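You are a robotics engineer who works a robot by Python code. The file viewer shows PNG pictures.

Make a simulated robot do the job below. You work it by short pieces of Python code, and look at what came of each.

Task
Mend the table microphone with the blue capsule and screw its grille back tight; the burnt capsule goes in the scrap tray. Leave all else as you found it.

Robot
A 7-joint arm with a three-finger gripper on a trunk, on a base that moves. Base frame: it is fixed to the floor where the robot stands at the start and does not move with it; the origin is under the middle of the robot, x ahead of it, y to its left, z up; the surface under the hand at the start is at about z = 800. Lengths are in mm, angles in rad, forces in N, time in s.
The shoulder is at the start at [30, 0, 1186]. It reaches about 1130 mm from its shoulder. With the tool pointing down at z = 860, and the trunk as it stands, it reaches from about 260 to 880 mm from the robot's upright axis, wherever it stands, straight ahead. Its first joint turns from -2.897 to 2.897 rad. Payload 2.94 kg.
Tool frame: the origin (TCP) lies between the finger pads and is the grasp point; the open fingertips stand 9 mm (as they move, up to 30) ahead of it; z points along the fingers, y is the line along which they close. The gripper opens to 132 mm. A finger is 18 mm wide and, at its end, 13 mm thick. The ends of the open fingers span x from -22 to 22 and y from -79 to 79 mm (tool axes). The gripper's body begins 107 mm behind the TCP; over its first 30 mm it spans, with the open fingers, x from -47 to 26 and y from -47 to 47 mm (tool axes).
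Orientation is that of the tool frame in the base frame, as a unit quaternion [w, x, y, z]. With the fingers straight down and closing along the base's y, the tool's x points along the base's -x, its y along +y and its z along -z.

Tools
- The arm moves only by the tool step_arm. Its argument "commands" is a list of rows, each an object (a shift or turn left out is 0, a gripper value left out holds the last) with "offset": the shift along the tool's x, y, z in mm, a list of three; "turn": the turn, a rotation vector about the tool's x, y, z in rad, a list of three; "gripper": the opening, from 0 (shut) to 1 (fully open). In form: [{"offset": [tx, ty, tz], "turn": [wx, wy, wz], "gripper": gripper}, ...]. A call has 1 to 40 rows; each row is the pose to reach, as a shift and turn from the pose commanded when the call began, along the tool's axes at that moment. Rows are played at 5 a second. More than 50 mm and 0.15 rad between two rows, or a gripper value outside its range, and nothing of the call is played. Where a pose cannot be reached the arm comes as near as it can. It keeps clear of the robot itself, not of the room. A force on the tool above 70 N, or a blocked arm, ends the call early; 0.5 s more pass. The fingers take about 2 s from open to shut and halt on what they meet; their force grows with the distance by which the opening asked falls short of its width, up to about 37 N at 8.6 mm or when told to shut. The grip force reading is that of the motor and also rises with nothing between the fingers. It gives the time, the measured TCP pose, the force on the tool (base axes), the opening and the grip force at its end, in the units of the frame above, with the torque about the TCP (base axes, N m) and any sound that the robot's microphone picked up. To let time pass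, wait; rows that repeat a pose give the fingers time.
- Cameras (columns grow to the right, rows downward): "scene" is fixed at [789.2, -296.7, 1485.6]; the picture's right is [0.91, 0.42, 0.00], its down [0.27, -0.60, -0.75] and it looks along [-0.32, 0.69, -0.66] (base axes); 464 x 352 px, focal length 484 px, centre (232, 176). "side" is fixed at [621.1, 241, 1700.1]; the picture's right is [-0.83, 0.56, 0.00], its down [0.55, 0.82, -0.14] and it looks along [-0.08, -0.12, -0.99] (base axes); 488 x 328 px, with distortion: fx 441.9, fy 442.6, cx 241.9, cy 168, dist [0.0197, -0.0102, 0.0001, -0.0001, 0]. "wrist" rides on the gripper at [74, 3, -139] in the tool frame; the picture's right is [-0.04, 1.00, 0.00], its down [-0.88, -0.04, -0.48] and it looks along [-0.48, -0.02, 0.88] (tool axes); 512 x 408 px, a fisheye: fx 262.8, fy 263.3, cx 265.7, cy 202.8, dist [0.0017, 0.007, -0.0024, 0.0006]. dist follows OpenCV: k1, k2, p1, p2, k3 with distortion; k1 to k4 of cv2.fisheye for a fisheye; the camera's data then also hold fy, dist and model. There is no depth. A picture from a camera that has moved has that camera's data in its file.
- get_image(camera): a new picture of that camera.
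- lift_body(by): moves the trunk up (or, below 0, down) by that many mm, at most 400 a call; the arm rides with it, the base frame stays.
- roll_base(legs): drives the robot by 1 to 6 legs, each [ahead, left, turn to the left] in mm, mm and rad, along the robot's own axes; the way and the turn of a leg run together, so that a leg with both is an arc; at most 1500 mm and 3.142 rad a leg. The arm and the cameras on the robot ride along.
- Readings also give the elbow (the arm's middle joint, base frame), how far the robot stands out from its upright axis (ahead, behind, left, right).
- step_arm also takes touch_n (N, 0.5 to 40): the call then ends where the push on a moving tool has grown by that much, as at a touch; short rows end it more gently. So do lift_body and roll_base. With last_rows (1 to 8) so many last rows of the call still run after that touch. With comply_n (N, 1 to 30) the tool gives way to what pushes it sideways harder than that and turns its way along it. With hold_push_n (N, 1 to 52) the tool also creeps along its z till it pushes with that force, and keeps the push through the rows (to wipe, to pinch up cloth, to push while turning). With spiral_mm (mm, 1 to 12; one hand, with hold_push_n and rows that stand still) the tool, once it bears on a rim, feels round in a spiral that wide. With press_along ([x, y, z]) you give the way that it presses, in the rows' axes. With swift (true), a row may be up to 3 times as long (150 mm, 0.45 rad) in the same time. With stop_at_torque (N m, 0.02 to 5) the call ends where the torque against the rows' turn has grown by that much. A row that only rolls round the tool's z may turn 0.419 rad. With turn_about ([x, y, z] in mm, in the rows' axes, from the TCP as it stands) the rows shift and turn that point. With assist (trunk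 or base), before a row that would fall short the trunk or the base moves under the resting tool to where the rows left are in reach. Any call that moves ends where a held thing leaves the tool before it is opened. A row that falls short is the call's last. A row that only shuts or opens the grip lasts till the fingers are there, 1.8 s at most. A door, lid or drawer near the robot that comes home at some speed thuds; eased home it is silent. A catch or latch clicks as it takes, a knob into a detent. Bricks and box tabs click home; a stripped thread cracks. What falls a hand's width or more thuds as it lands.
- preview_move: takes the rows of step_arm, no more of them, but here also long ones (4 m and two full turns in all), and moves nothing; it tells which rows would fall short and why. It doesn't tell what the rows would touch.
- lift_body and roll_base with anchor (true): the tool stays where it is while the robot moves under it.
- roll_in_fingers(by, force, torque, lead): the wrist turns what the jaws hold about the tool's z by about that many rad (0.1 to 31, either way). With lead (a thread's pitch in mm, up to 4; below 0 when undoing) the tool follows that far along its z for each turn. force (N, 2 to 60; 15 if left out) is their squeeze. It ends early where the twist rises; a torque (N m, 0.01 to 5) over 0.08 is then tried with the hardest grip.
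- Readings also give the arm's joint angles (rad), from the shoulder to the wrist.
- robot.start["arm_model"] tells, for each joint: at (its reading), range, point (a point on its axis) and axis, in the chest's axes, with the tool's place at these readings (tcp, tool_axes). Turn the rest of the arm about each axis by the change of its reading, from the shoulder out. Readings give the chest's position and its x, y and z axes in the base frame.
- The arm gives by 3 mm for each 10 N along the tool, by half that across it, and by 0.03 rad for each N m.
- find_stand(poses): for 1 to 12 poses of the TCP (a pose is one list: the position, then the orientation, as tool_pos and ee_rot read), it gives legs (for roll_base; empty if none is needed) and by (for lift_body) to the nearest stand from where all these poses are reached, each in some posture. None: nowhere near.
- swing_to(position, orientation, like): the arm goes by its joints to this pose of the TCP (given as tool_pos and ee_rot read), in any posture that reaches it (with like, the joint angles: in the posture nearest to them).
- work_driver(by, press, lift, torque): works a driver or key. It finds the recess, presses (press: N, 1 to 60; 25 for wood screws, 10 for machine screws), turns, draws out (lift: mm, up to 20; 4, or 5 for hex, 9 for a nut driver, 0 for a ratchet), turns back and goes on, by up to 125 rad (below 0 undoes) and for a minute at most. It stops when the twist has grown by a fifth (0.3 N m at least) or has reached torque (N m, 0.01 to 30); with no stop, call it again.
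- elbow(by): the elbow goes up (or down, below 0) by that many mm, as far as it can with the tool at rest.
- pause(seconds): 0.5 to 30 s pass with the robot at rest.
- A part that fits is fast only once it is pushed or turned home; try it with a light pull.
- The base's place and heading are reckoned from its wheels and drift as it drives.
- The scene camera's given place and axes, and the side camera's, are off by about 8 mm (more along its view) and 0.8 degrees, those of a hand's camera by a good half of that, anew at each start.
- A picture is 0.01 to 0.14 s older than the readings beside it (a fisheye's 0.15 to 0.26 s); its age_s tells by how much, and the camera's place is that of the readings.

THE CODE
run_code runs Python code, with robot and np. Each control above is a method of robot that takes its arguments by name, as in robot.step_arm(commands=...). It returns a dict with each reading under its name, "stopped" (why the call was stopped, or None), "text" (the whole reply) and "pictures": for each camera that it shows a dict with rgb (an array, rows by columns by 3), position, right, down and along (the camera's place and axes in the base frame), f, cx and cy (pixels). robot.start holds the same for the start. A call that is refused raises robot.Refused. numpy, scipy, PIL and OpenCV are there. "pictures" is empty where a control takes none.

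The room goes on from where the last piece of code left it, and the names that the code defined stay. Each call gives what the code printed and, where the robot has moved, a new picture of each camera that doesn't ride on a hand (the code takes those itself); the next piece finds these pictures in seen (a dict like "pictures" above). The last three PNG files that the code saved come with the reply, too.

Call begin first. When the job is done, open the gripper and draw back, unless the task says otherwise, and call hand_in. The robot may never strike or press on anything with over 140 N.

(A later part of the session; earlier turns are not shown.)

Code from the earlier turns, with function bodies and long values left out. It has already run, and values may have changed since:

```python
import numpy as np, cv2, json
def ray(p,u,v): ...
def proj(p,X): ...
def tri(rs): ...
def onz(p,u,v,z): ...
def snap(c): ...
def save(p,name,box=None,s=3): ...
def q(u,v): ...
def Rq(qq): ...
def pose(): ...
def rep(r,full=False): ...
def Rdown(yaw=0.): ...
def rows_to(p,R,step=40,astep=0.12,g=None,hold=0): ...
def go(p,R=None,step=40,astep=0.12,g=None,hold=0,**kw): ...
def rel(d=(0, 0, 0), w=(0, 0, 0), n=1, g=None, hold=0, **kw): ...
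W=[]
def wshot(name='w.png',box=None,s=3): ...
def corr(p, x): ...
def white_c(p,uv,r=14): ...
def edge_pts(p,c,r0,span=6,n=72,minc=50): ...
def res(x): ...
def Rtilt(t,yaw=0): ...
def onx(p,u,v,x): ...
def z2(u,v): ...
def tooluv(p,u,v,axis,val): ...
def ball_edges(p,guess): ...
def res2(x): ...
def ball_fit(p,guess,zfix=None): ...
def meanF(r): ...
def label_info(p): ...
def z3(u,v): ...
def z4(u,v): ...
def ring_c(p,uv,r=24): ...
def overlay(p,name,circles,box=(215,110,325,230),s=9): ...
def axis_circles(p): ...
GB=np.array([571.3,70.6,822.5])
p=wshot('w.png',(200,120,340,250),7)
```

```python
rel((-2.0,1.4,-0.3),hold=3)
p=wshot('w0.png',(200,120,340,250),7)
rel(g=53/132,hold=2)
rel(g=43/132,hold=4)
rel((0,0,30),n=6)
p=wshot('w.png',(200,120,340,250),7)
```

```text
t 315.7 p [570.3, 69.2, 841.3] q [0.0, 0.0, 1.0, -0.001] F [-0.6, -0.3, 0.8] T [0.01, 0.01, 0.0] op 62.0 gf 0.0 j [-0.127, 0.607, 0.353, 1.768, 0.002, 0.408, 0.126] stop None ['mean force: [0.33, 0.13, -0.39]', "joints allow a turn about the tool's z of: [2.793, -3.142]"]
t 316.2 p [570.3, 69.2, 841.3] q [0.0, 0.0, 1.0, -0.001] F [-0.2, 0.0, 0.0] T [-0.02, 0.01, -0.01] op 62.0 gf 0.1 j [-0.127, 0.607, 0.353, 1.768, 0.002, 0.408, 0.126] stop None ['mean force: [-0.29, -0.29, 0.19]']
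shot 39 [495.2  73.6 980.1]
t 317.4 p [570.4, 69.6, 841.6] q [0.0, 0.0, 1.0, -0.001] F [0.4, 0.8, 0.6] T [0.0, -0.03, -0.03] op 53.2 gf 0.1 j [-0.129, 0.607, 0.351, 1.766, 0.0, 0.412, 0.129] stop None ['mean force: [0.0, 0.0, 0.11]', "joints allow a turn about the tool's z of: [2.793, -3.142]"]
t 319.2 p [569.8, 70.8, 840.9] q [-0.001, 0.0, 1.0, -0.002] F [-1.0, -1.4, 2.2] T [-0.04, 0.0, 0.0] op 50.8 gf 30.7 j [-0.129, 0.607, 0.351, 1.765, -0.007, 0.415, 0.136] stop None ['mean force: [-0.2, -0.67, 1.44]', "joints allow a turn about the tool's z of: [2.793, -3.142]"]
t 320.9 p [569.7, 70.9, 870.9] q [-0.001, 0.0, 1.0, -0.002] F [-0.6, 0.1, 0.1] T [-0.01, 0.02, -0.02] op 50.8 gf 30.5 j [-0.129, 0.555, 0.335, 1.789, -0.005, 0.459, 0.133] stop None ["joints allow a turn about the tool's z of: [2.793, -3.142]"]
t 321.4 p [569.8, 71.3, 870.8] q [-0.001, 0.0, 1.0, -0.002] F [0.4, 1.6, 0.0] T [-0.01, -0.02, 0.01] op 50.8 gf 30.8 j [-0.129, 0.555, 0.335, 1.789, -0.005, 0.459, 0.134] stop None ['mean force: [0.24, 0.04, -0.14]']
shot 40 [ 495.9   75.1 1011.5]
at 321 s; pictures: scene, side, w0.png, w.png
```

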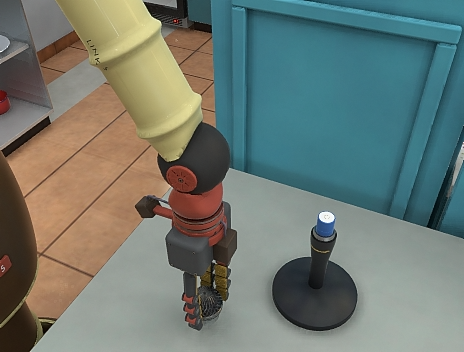

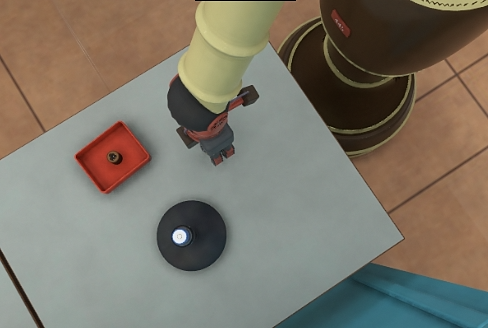

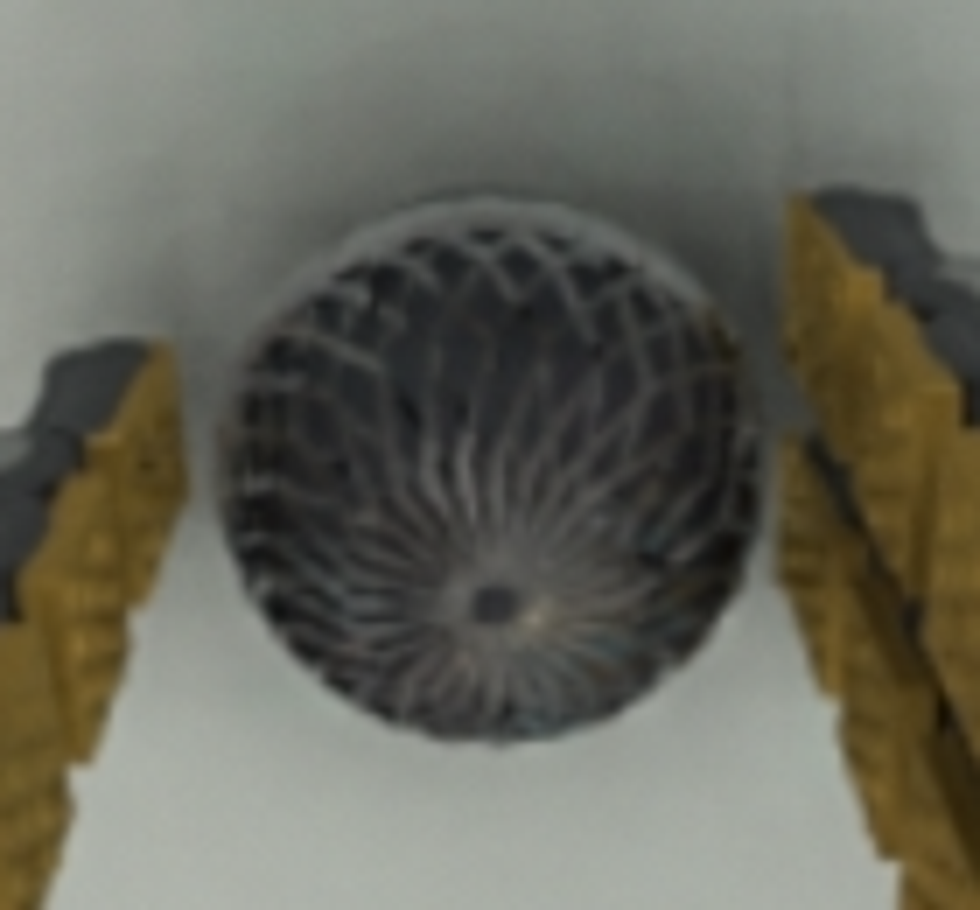

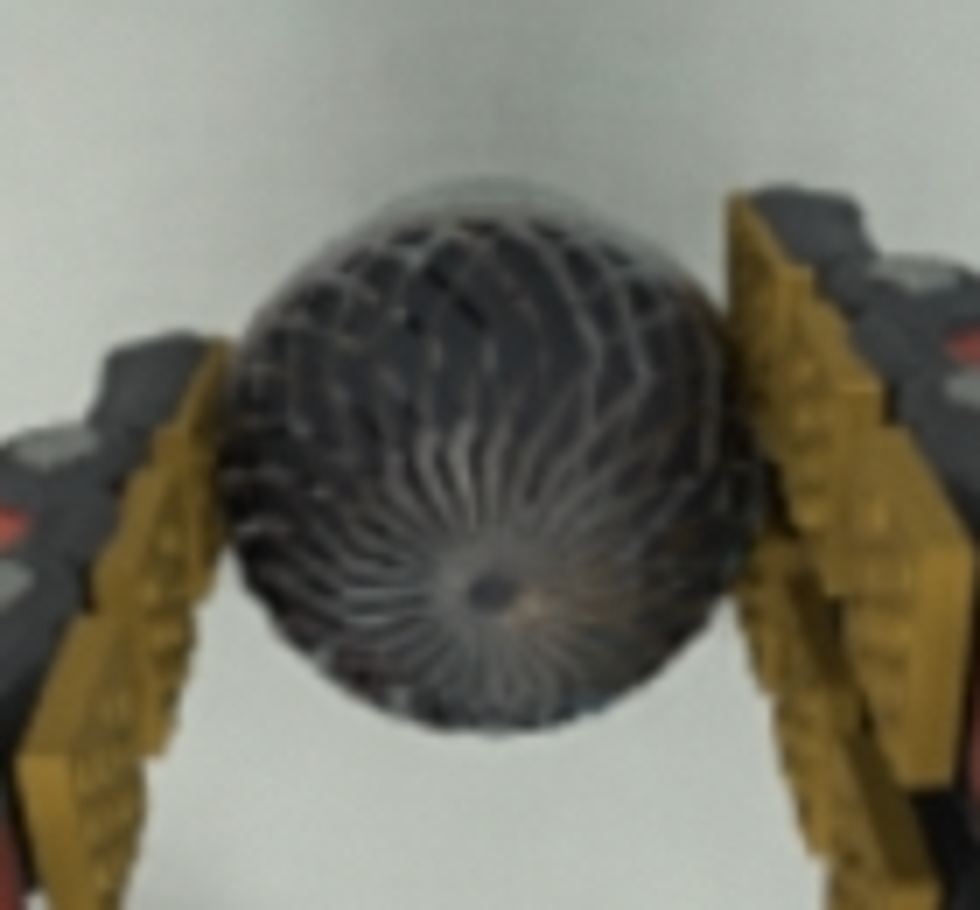

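```python
go([570,71,1075],Rdown(0))
go([706.8,196.5,1070],Rdown(2.4),astep=0.12)
go([706.8,196.5,1040],Rdown(2.4),step=8,hold=2,touch_n=3)
p=wshot('w.png'); overlay(p,'w2.png',axis_circles(p),box=(205,70,335,210),s=8); overlay(W[16],'w3.png',axis_circles(W[16]),box=(205,70,335,210),s=8)
```

```text
t 323.0 p [570.6, 67.9, 1074.3] q [0.0, 0.0, 1.0, 0.003] F [-0.2, 0.2, -1.2] T [0.02, 0.01, 0.01] op 50.8 gf 30.6 j [-0.119, 0.284, 0.197, 1.819, 0.009, 0.84, 0.113] stop None ["joints allow a turn about the tool's z of: [2.793, -3.142]"]
t 327.7 p [707.0, 198.4, 1069.9] q [0.0, 0.931, -0.365, 0.002] F [-1.0, 0.5, -0.7] T [0.04, 0.01, 0.03] op 50.8 gf 30.9 j [-0.284, 0.635, 0.115, 1.332, -0.002, 1.049, -2.11] stop None ["joints allow a turn about the tool's z of: [5.061, -0.873]"]
t 329.6 p [705.3, 196.8, 1042.2] q [0.0, 0.933, -0.36, 0.001] F [-0.3, 0.3, -0.7] T [-0.02, 0.0, -0.02] op 50.8 gf 30.6 j [-0.283, 0.651, 0.141, 1.346, -0.003, 0.995, -2.119] stop None ['mean force: [-0.03, -0.26, -0.74]', "joints allow a turn about the tool's z of: [5.061, -0.873]"]
t 330.1 p [705.3, 196.8, 1042.2] q [0.0, 0.933, -0.36, 0.001] F [-0.2, -0.3, -0.2] T [-0.03, -0.01, -0.04] op 50.8 gf 30.6 j [-0.283, 0.651, 0.14, 1.346, -0.003, 0.997, -2.119] stop None ['mean force: [0.02, -0.26, -0.51]']
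shot 41 [ 758.6  144.5 1181. ]
at 330 s; pictures: scene, side, w.png, w2.png, w3.png
```

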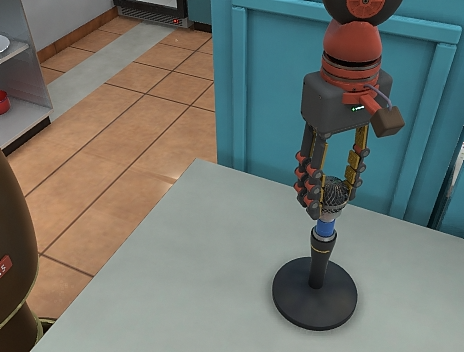

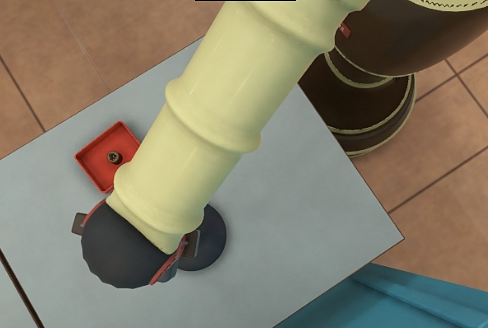

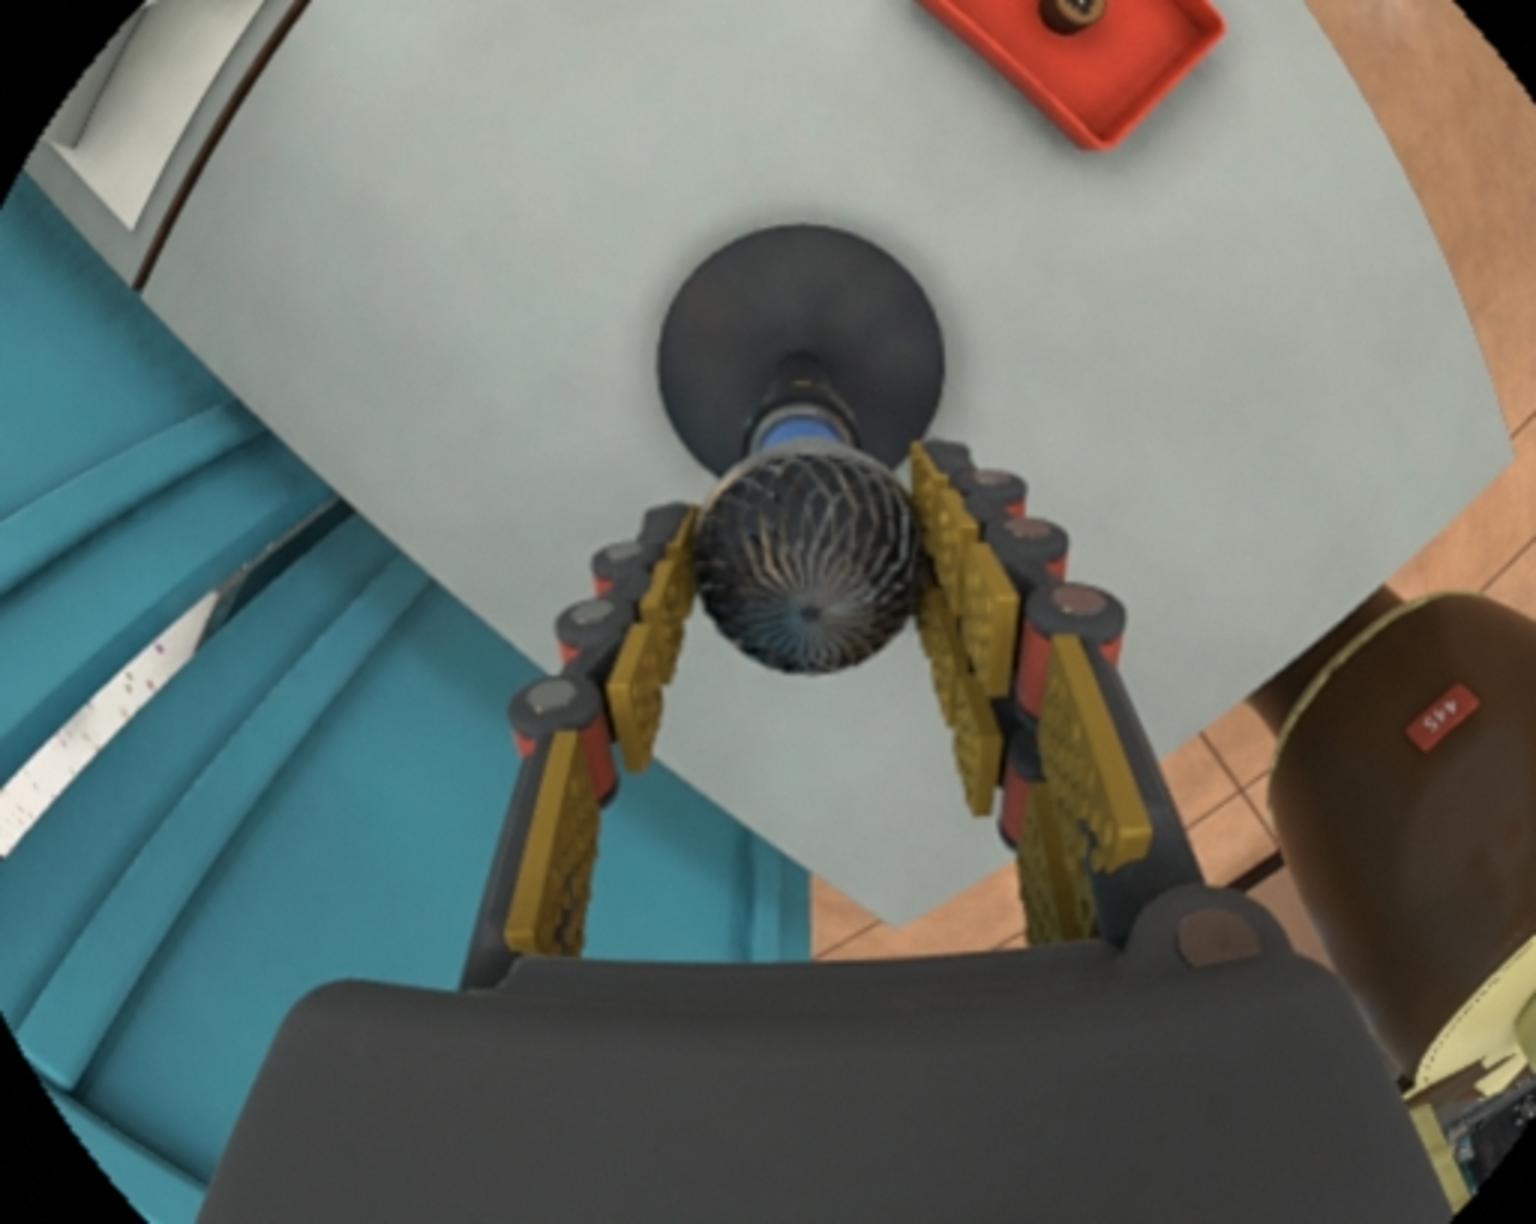

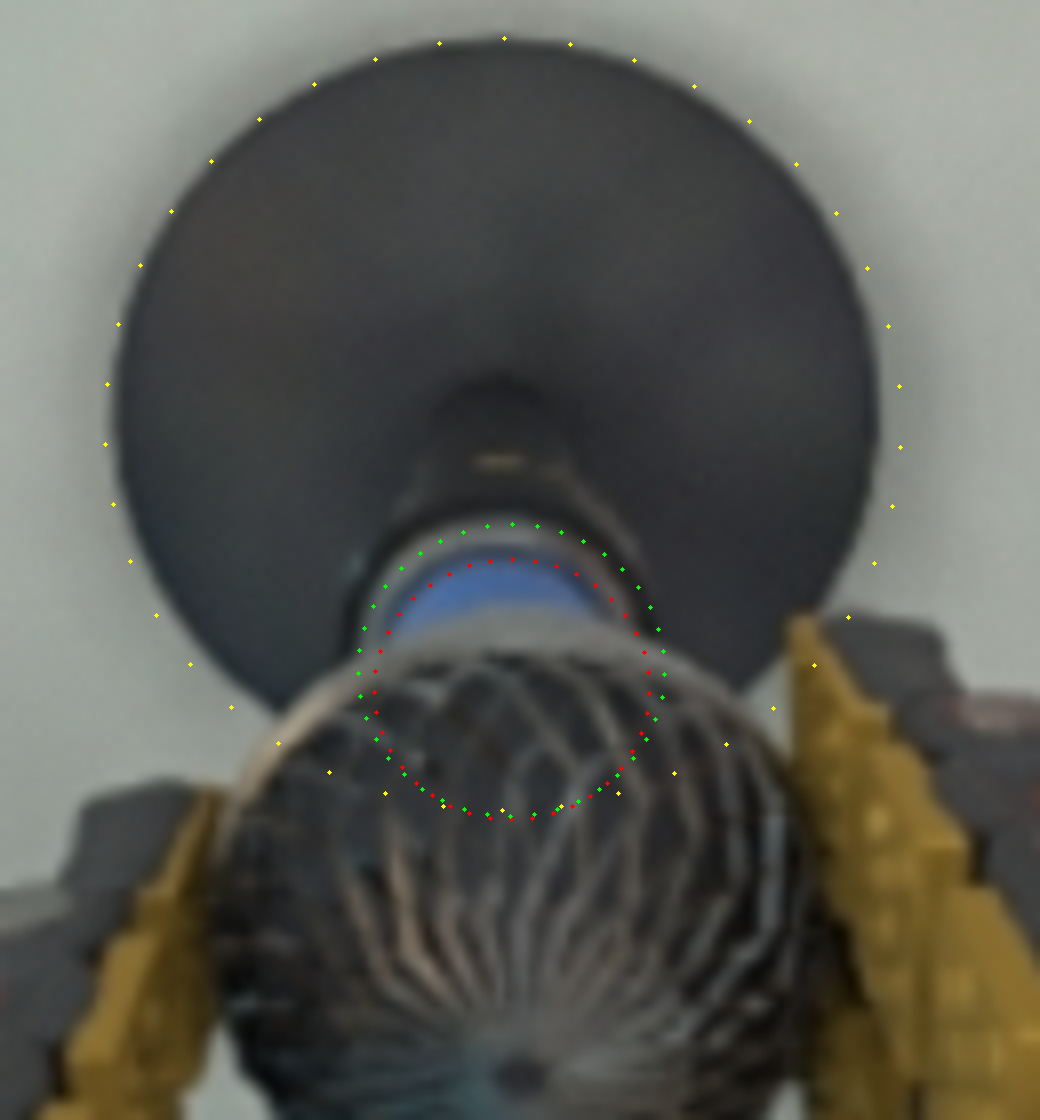

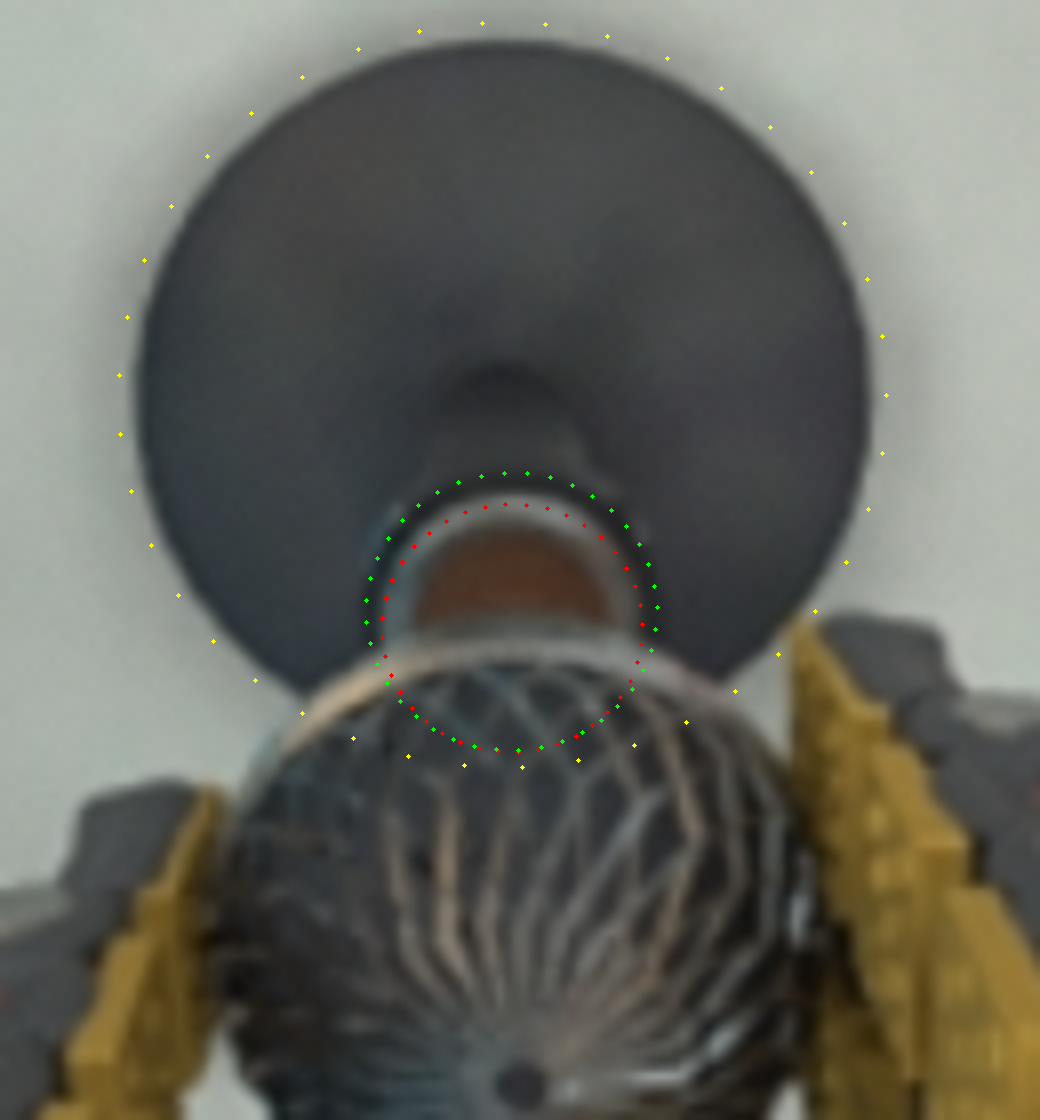

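```python
rel((1.8,-0.5,0),hold=2)
rel((0,0,-28),n=14,touch_n=3)
p=wshot('w.png'); overlay(p,'w2.png',axis_circles(p),box=(205,70,335,210),s=8)
save(snap('scene'),'s.png',(280,150,380,280),8)
```

```text
t 330.8 p [706.7, 195.9, 1040.7] q [0.0, 0.933, -0.36, 0.001] F [-0.4, -0.2, -1.7] T [0.0, -0.04, 0.02] op 50.8 gf 30.9 j [-0.281, 0.656, 0.138, 1.339, -0.003, 0.998, -2.121] stop None ['mean force: [0.12, -0.35, -0.33]', "joints allow a turn about the tool's z of: [5.061, -0.873]"]
t 334.0 p [707.3, 196.8, 1013.0] q [0.0, 0.933, -0.36, 0.001] F [0.0, -0.3, -0.7] T [-0.03, -0.02, 0.01] op 50.8 gf 30.6 j [-0.281, 0.679, 0.159, 1.34, -0.003, 0.955, -2.121] stop None ["joints allow a turn about the tool's z of: [5.061, -0.873]"]
t 334.5 p [707.2, 196.7, 1013.3] q [0.0, 0.933, -0.36, 0.001] F [0.3, 0.2, -0.5] T [0.01, 0.01, 0.01] op 50.8 gf 31.0 j [-0.281, 0.677, 0.159, 1.342, -0.003, 0.955, -2.121] stop None ['mean force: [0.16, 0.16, -0.68]']
shot 42 [ 759.5  144.6 1153.4]
at 335 s; pictures: scene, side, w.png, w2.png, s.png
```

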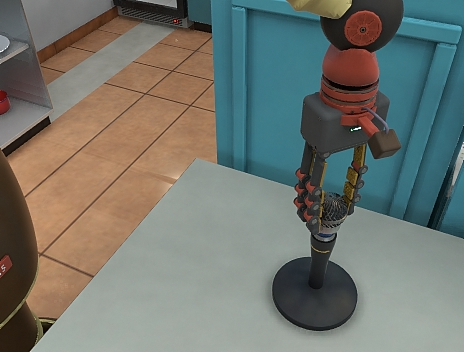

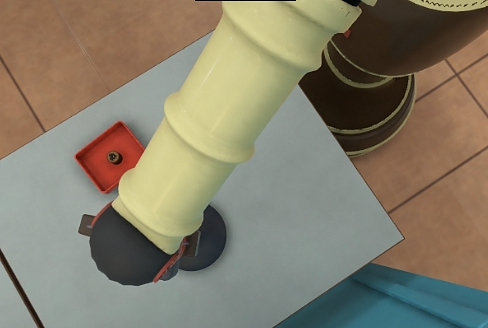

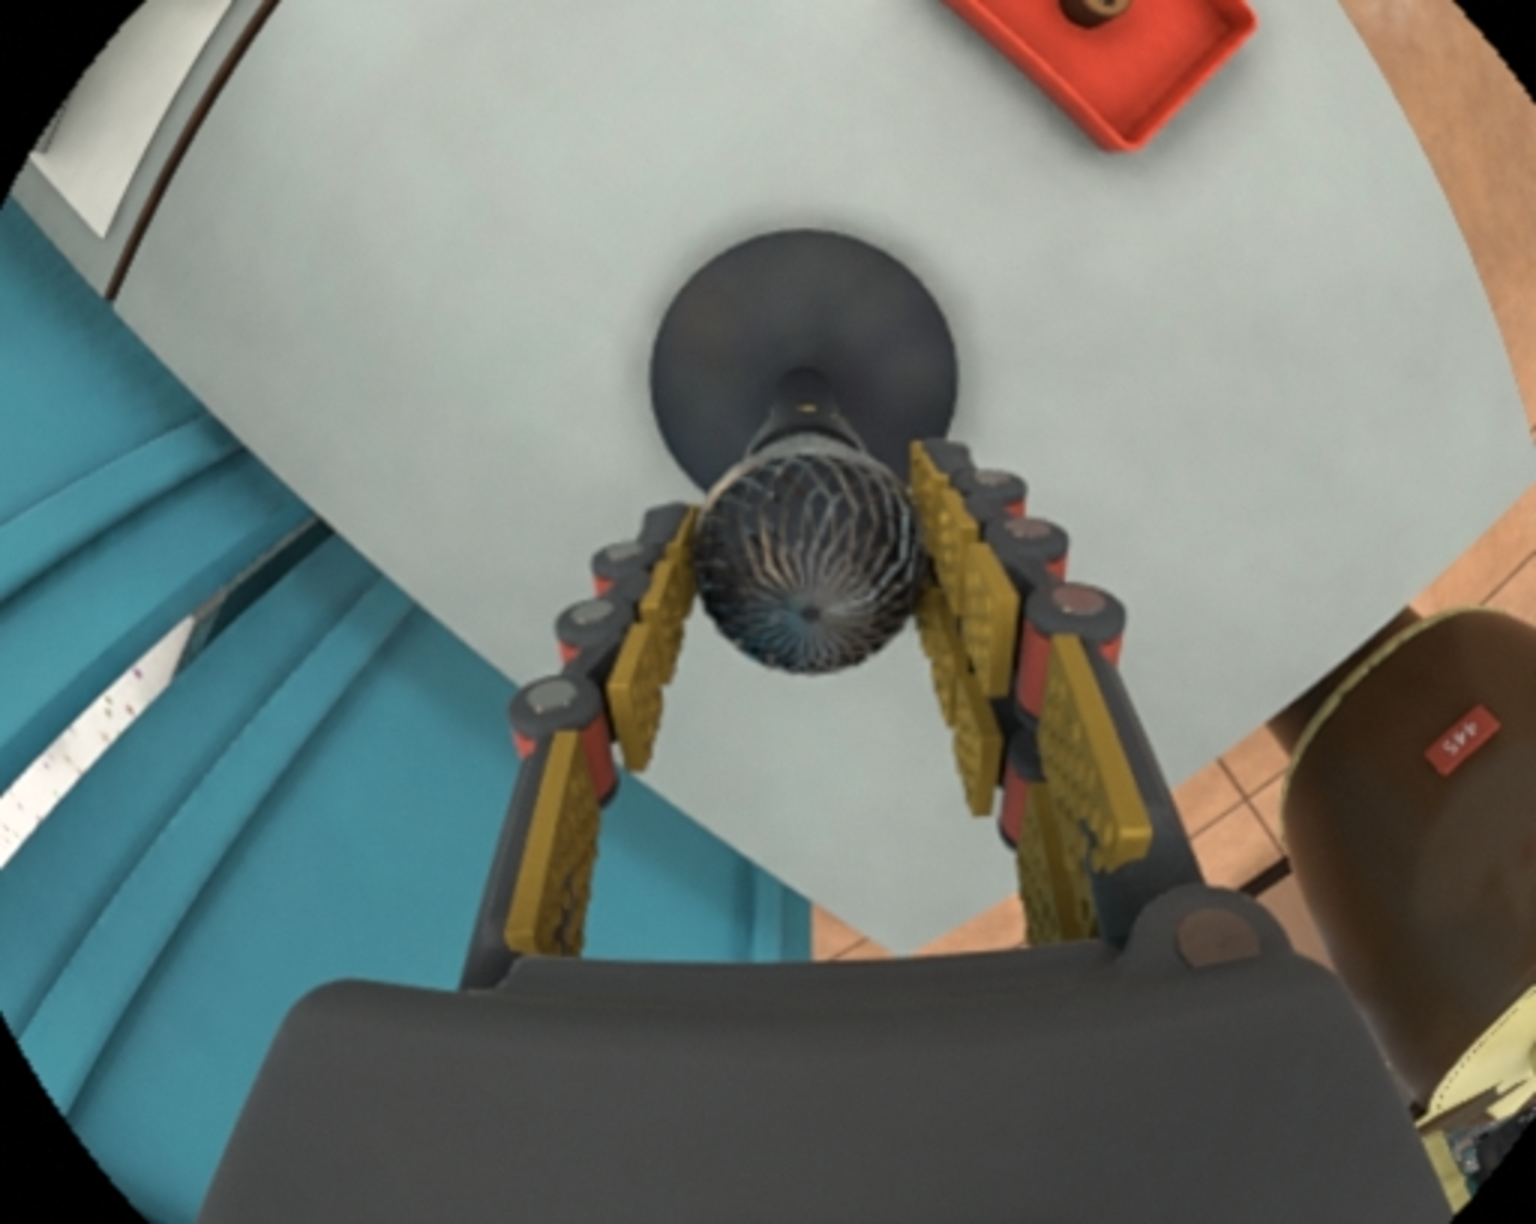

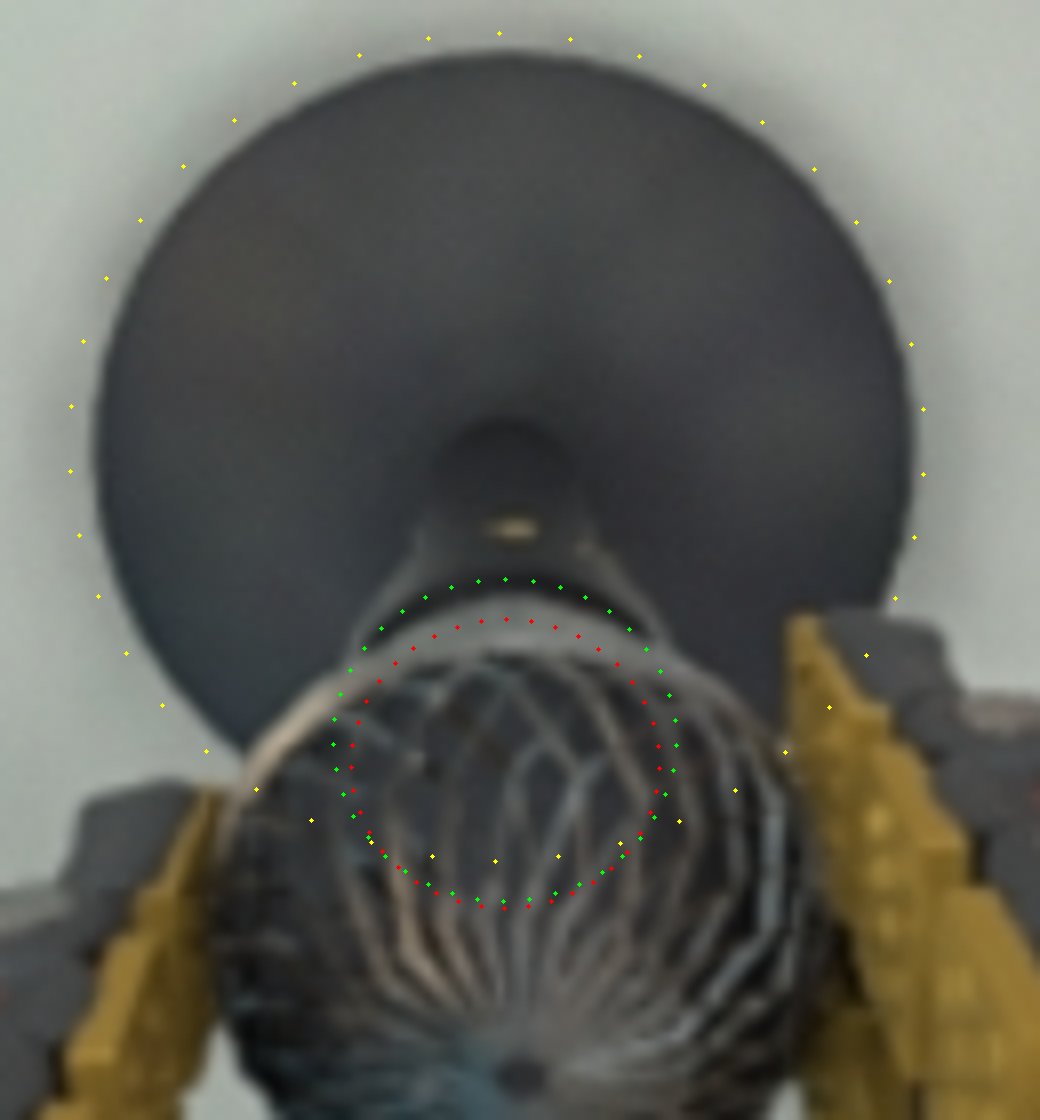

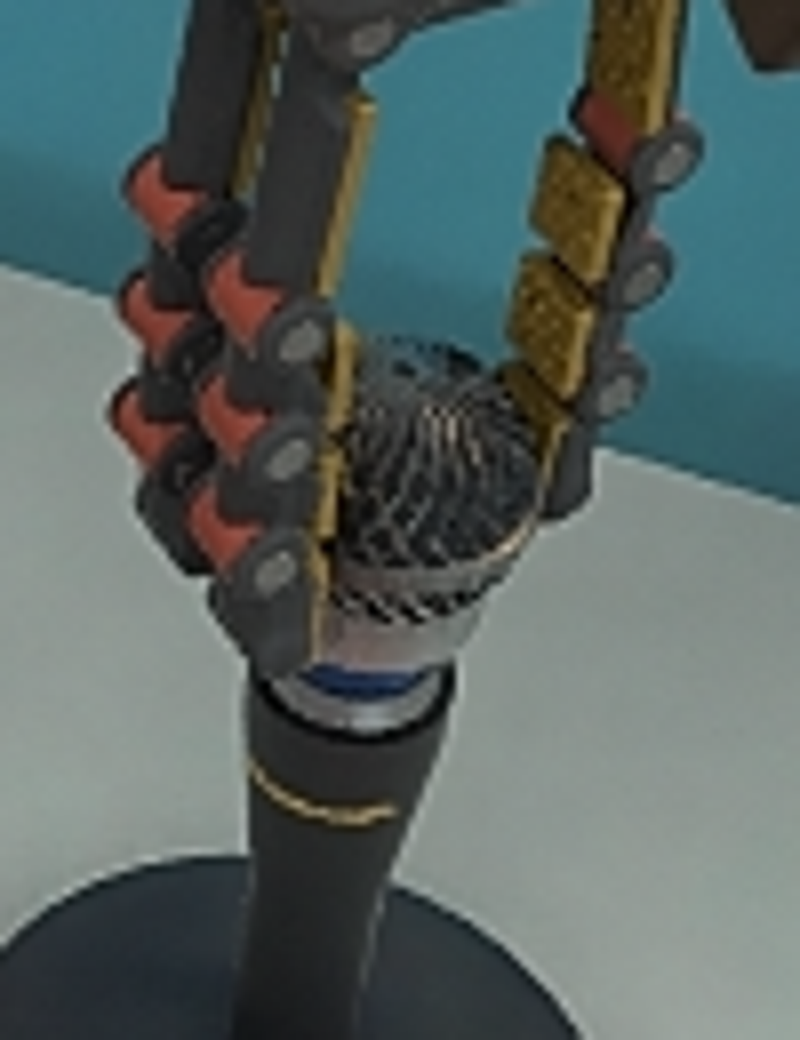

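```python
rel((0,0,-20),n=25,touch_n=3)
rel(hold=3)
p=wshot('w.png',(200,120,340,250),7)
save(snap('scene'),'s.png',(280,150,380,280),8)
```

```text
t 339.6 p [708.6, 197.6, 995.9] q [0.0, 0.933, -0.36, 0.002] F [-0.6, 3.9, -0.4] T [0.03, 0.01, 0.03] op 50.8 gf 30.4 j [-0.281, 0.691, 0.173, 1.344, 0.0, 0.927, -2.122] stop stopped in row 23: the force on the tool changed by as much as was asked; the commanded pose now lies on the row's line, as far along as the tool got ["joints allow a turn about the tool's z of: [5.061, -0.873]", "stopped in row 23: the force on the tool changed by as much as was asked; the commanded pose now lies on the row's line, as far along as the tool got"]
t 340.4 p [708.6, 197.6, 995.9] q [0.0, 0.933, -0.36, 0.0] F [-1.0, 5.3, -0.9] T [0.0, 0.08, 0.04] op 50.8 gf 30.7 j [-0.281, 0.691, 0.171, 1.342, 0.0, 0.927, -2.122] stop None ['mean force: [-0.57, 4.49, -0.36]', "joints allow a turn about the tool's z of: [5.061, -0.873]"]
t 340.9 p [708.6, 197.6, 995.9] q [0.0, 0.933, -0.36, 0.0] F [-1.0, 5.1, -0.8] T [0.01, 0.04, 0.02] op 50.8 gf 30.4 j [-0.281, 0.691, 0.171, 1.342, 0.0, 0.927, -2.122] stop None ['mean force: [-0.64, 4.77, -0.67]']
shot 43 [ 759.7  144.9 1134.8]
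at 341 s; pictures: scene, side, w.png, s.png
```

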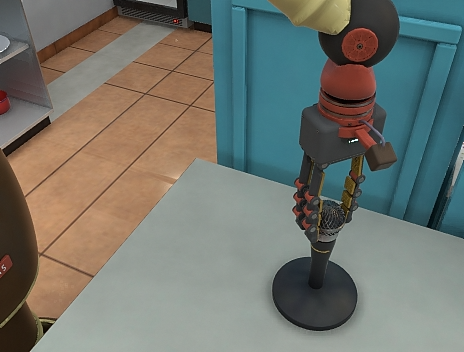

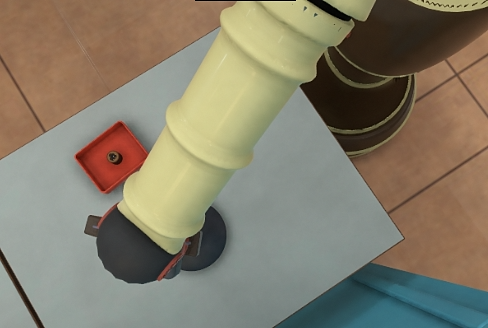

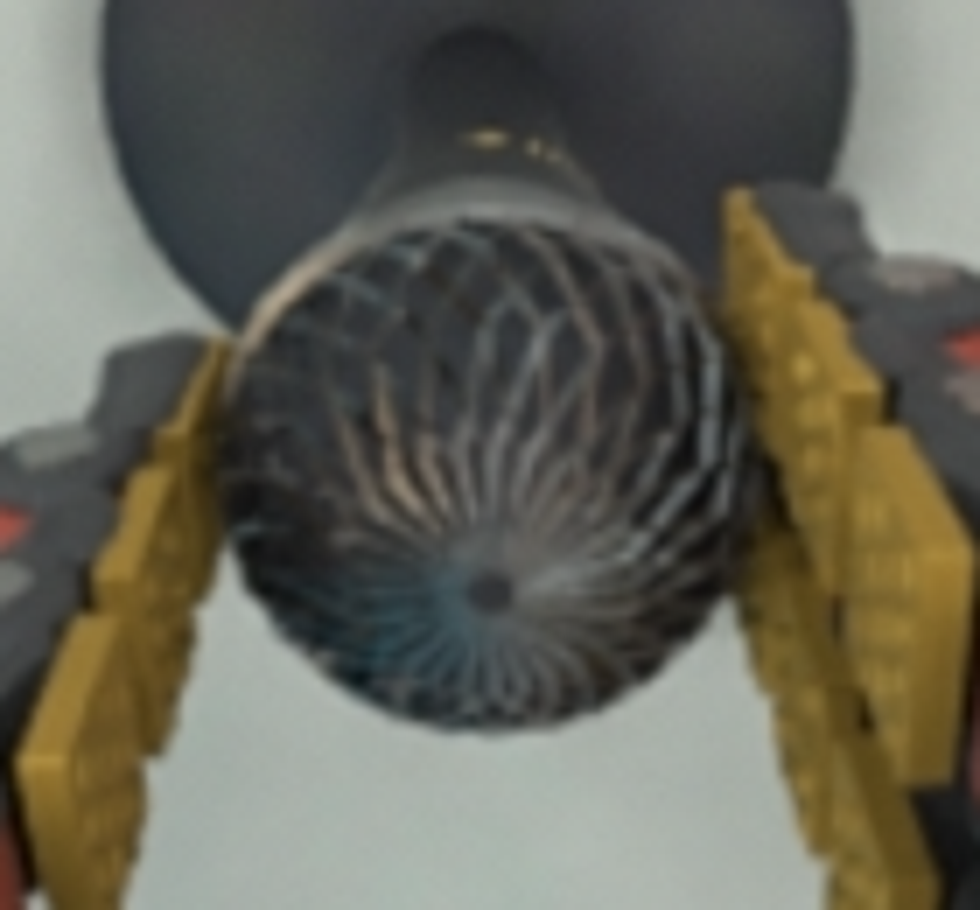

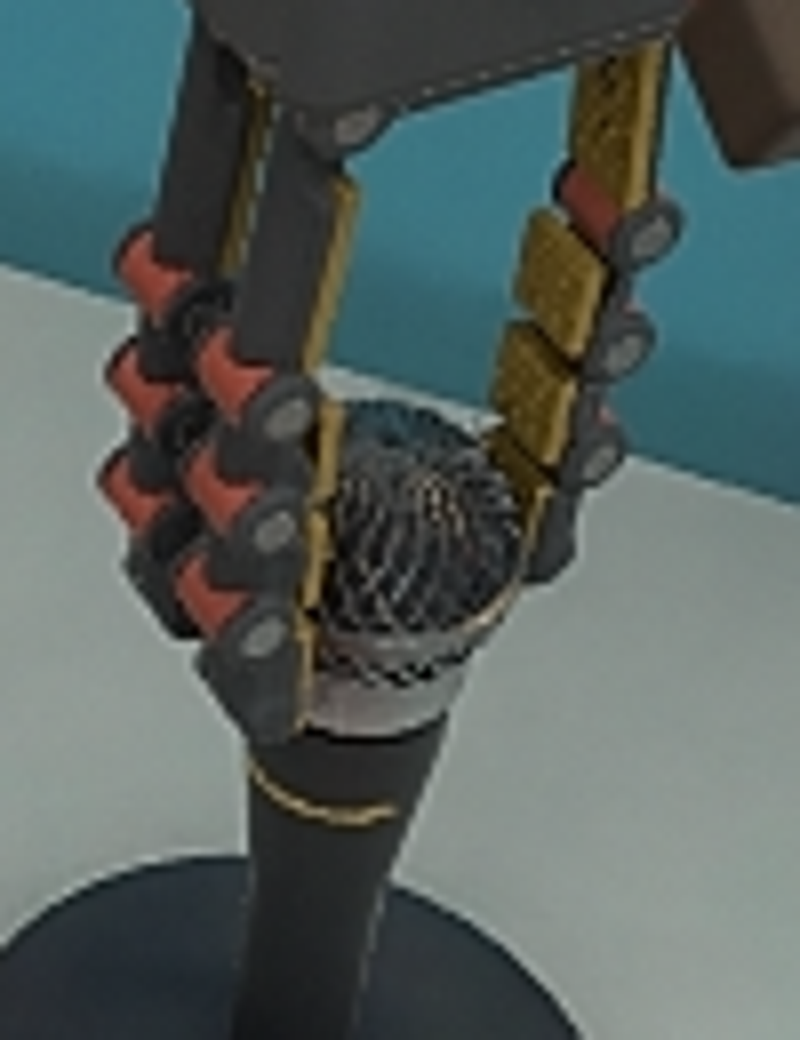

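```python
def nullxy(n=3,tol=1.5):
    for i in range(n):
        F=meanF(rel(hold=3))
        if np.hypot(F[0],F[1])<tol: break
        rel((F[0]*0.2,F[1]*0.2,0),hold=1)
nullxy()
for i in range(5):
    r=rel((0,0,-0.8),hold=3)
    if meanF(r)[2]>2.5: break
```

```text
t 341.8 p [708.6, 197.6, 995.9] q [0.0, 0.933, -0.36, 0.0] F [-0.5, 4.9, -0.3] T [0.02, 0.03, 0.03] op 50.8 gf 30.9 j [-0.281, 0.691, 0.171, 1.342, 0.0, 0.927, -2.122] stop None ['mean force: [-0.88, 4.67, -0.4]', "joints allow a turn about the tool's z of: [5.061, -0.873]"]
t 342.3 p [708.6, 197.6, 995.9] q [0.0, 0.933, -0.36, 0.0] F [-1.7, 3.3, -0.3] T [-0.01, 0.06, 0.03] op 50.8 gf 30.9 j [-0.281, 0.693, 0.171, 1.34, -0.002, 0.929, -2.122] stop None ["joints allow a turn about the tool's z of: [5.061, -0.873]"]
t 343.2 p [708.6, 197.6, 995.9] q [0.0, 0.933, -0.36, 0.0] F [-2.0, 1.9, 0.3] T [0.01, 0.06, 0.0] op 50.8 gf 31.2 j [-0.281, 0.695, 0.171, 1.34, -0.002, 0.929, -2.121] stop None ['mean force: [-2.05, 2.25, 0.0]', "joints allow a turn about the tool's z of: [5.061, -0.873]"]
t 343.7 p [708.6, 197.6, 995.9] q [0.0, 0.933, -0.36, 0.001] F [-0.7, 0.5, -0.4] T [-0.05, 0.05, 0.02] op 50.8 gf 30.4 j [-0.283, 0.693, 0.171, 1.34, -0.002, 0.929, -2.121] stop None ["joints allow a turn about the tool's z of: [5.061, -0.873]"]
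t 344.6 p [708.6, 197.7, 995.9] q [0.001, 0.933, -0.36, 0.001] F [-1.3, -1.9, 0.5] T [-0.03, 0.06, -0.01] op 50.8 gf 30.6 j [-0.283, 0.695, 0.171, 1.34, -0.003, 0.93, -2.119] stop None ['mean force: [-1.51, -1.29, -0.07]', "joints allow a turn about the tool's z of: [5.061, -0.873]"]
t 345.2 p [708.6, 197.6, 995.9] q [0.0, 0.933, -0.36, 0.001] F [0.2, -2.1, -0.5] T [0.02, 0.07, 0.0] op 50.8 gf 30.6 j [-0.283, 0.693, 0.171, 1.342, -0.003, 0.929, -2.119] stop None ["joints allow a turn about the tool's z of: [5.061, -0.873]"]
t 346.1 p [708.5, 197.6, 995.9] q [0.0, 0.933, -0.36, 0.001] F [1.4, -1.2, 0.0] T [0.0, 0.0, -0.02] op 50.8 gf 30.9 j [-0.283, 0.691, 0.173, 1.344, -0.003, 0.927, -2.117] stop None ['mean force: [1.64, -1.25, -0.35]', "joints allow a turn about the tool's z of: [5.061, -0.873]"]
t 347.0 p [708.5, 197.6, 995.9] q [0.0, 0.933, -0.36, 0.001] F [1.9, -2.8, 1.4] T [-0.03, 0.05, -0.04] op 50.8 gf 30.8 j [-0.283, 0.691, 0.173, 1.344, -0.003, 0.927, -2.117] stop None ['mean force: [2.07, -1.33, 1.56]', "joints allow a turn about the tool's z of: [5.061, -0.873]"]
t 347.9 p [708.5, 197.7, 995.9] q [0.001, 0.933, -0.36, 0.002] F [1.5, -1.5, 3.2] T [-0.04, 0.04, 0.0] op 50.8 gf 30.8 j [-0.283, 0.693, 0.173, 1.342, -0.003, 0.927, -2.117] stop None ['mean force: [1.92, -1.36, 3.41]', "joints allow a turn about the tool's z of: [5.061, -0.873]"]
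at 348 s; pictures: scene, side
```

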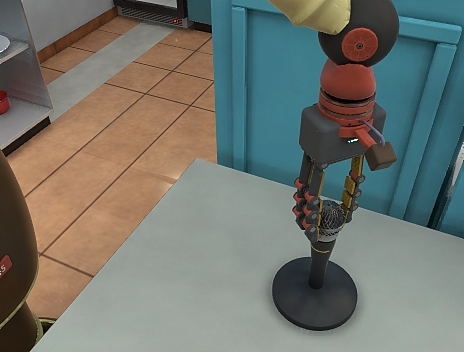

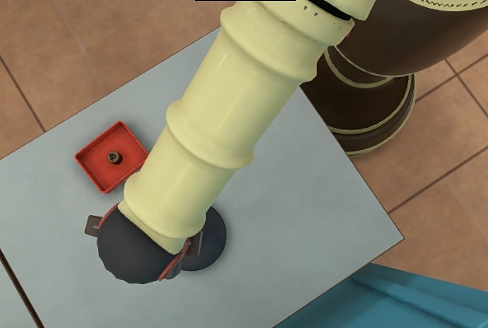

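```python
TOT=0
for i in range(3):
    r=rel(w=(0,0,1.2),n=10,hold=2,hold_push_n=4,stop_at_torque=0.15)
    if r['stopped']: break
    TOT+=1.2
print(label_info(snap('scene')))
p=wshot('w.png',(200,120,340,250),7)
save(snap('scene'),'s.png',(280,150,380,280),8)
```

```text
t 350.5 p [708.8, 197.2, 995.6] q [-0.001, -0.566, 0.824, 0.0] F [2.0, -4.1, 4.3] T [-0.01, 0.04, 0.04] op 50.8 gf 30.2 j [-0.283, 0.689, 0.185, 1.328, -0.003, 0.934, -0.92] stop None ['mean force: [1.22, -2.68, 3.72]', "joints allow a turn about the tool's z of: [3.84, -2.094]"]
t 353.1 p [706.7, 195.2, 996.1] q [-0.001, -0.005, 1.0, 0.0] F [-0.4, -5.4, 2.0] T [0.02, 0.0, 0.02] op 50.8 gf 30.7 j [-0.283, 0.684, 0.199, 1.318, -0.002, 0.937, 0.272] stop None ['mean force: [-0.37, -5.66, 3.33]', "joints allow a turn about the tool's z of: [2.618, -3.142]"]
t 355.7 p [706.6, 196.4, 995.4] q [0.0, 0.563, 0.827, 0.0] F [-0.5, -2.5, 3.3] T [0.01, -0.02, 0.05] op 50.8 gf 31.2 j [-0.281, 0.675, 0.215, 1.312, 0.0, 0.935, 1.477] stop None ['mean force: [-0.78, -3.81, 3.25]', "joints allow a turn about the tool's z of: [1.396, -4.363]"]
(320.28, [0, 0, 0, 0, 0, 0, 1, 2, 3, 3, 3, 4, 4, 3, 3, 2, 3, 3, 4, 5, 5, 5, 3, 2, 0, 0, 0, 0, 0, 0, 0, 0, 0, 0, 0, 0, 0])
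t 356.2 p [706.6, 196.4, 995.4] q [0.0, 0.563, 0.827, 0.0] F [-1.2, -2.8, 4.4] T [0.01, -0.06, 0.05] op 50.8 gf 30.4 j [-0.281, 0.675, 0.215, 1.312, 0.0, 0.935, 1.477] stop None ['mean force: [-1.34, -3.11, 4.44]']
shot 44 [ 681.7  265.9 1135.3]
at 356 s; pictures: scene, side, w.png, s.png
```

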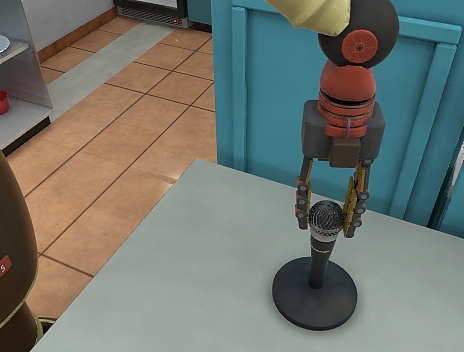

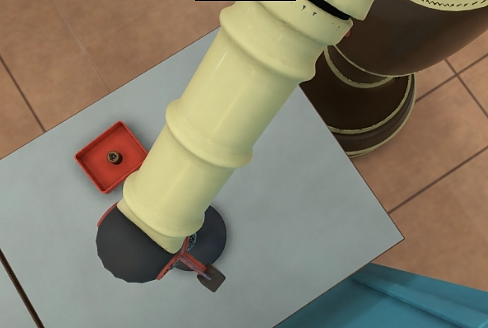

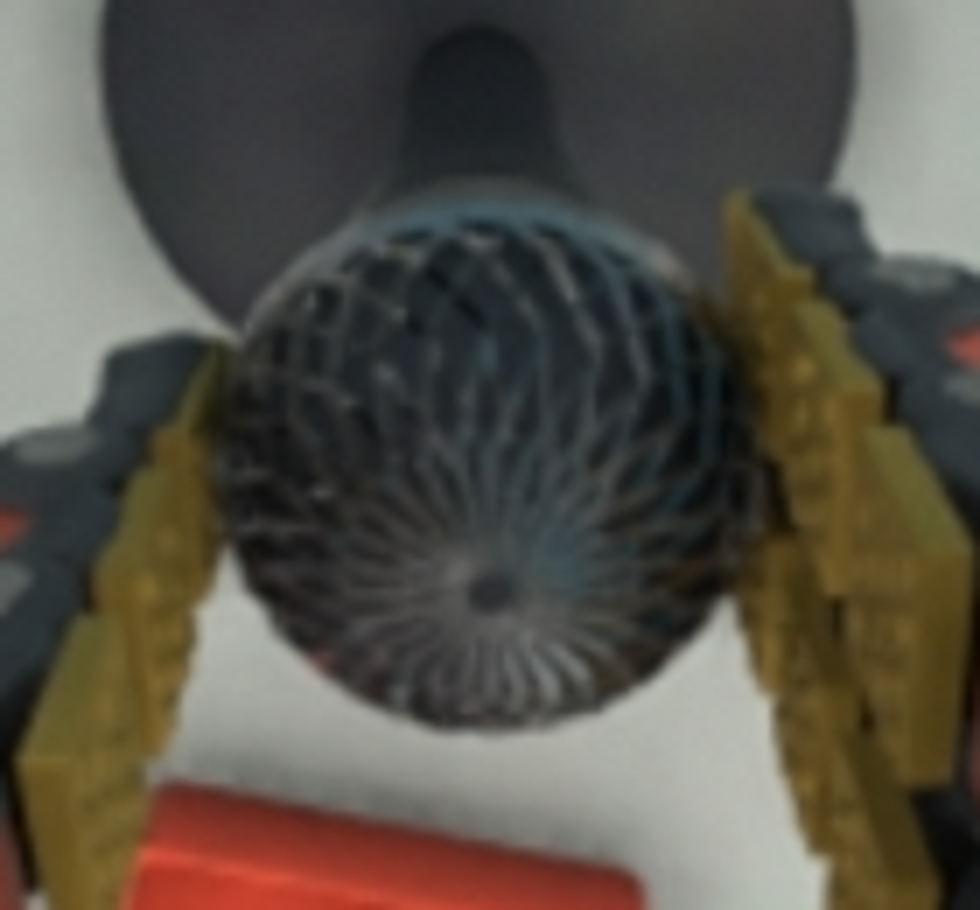

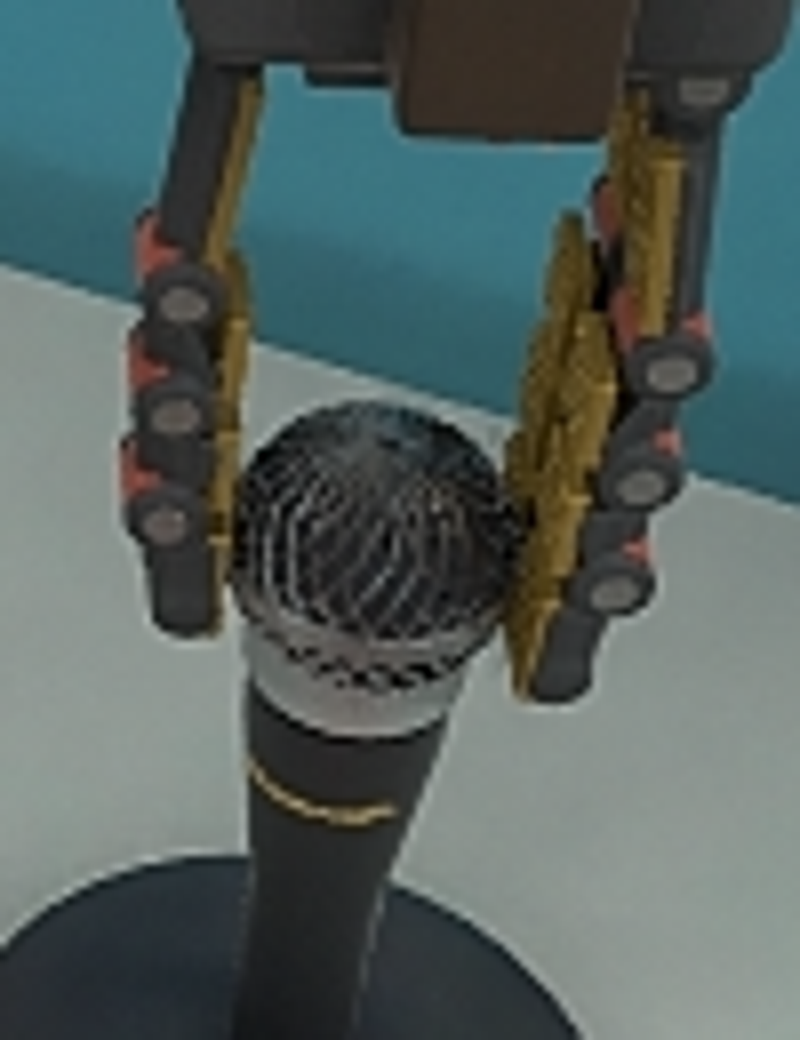

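```python
rel((0,-0.5,1.8),hold=3)
for i in range(4):
    r=rel((0,0,0.8),hold=3)
    if meanF(r)[2]<-3: break
```

```text
t 357.1 p [706.6, 196.4, 995.4] q [0.0, 0.563, 0.827, 0.001] F [-1.0, -3.3, 0.2] T [0.0, -0.06, 0.03] op 50.8 gf 30.8 j [-0.281, 0.674, 0.215, 1.314, 0.0, 0.934, 1.477] stop None ['mean force: [-1.07, -2.54, 1.02]', "joints allow a turn about the tool's z of: [1.396, -4.363]"]
t 358.0 p [706.6, 196.4, 995.4] q [0.0, 0.563, 0.827, 0.001] F [0.0, -3.3, -2.1] T [0.04, -0.11, 0.04] op 50.8 gf 30.5 j [-0.281, 0.672, 0.215, 1.316, 0.0, 0.932, 1.477] stop None ['mean force: [-0.41, -2.63, -1.63]', "joints allow a turn about the tool's z of: [1.396, -4.363]"]
t 358.9 p [706.6, 196.5, 995.4] q [0.0, 0.563, 0.827, 0.001] F [0.2, -2.2, -4.2] T [0.01, -0.12, -0.02] op 50.8 gf 30.7 j [-0.281, 0.67, 0.216, 1.318, 0.0, 0.932, 1.477] stop None ['mean force: [0.27, -2.61, -4.06]', "joints allow a turn about the tool's z of: [1.396, -4.363]"]
at 359 s; pictures: scene, side
```

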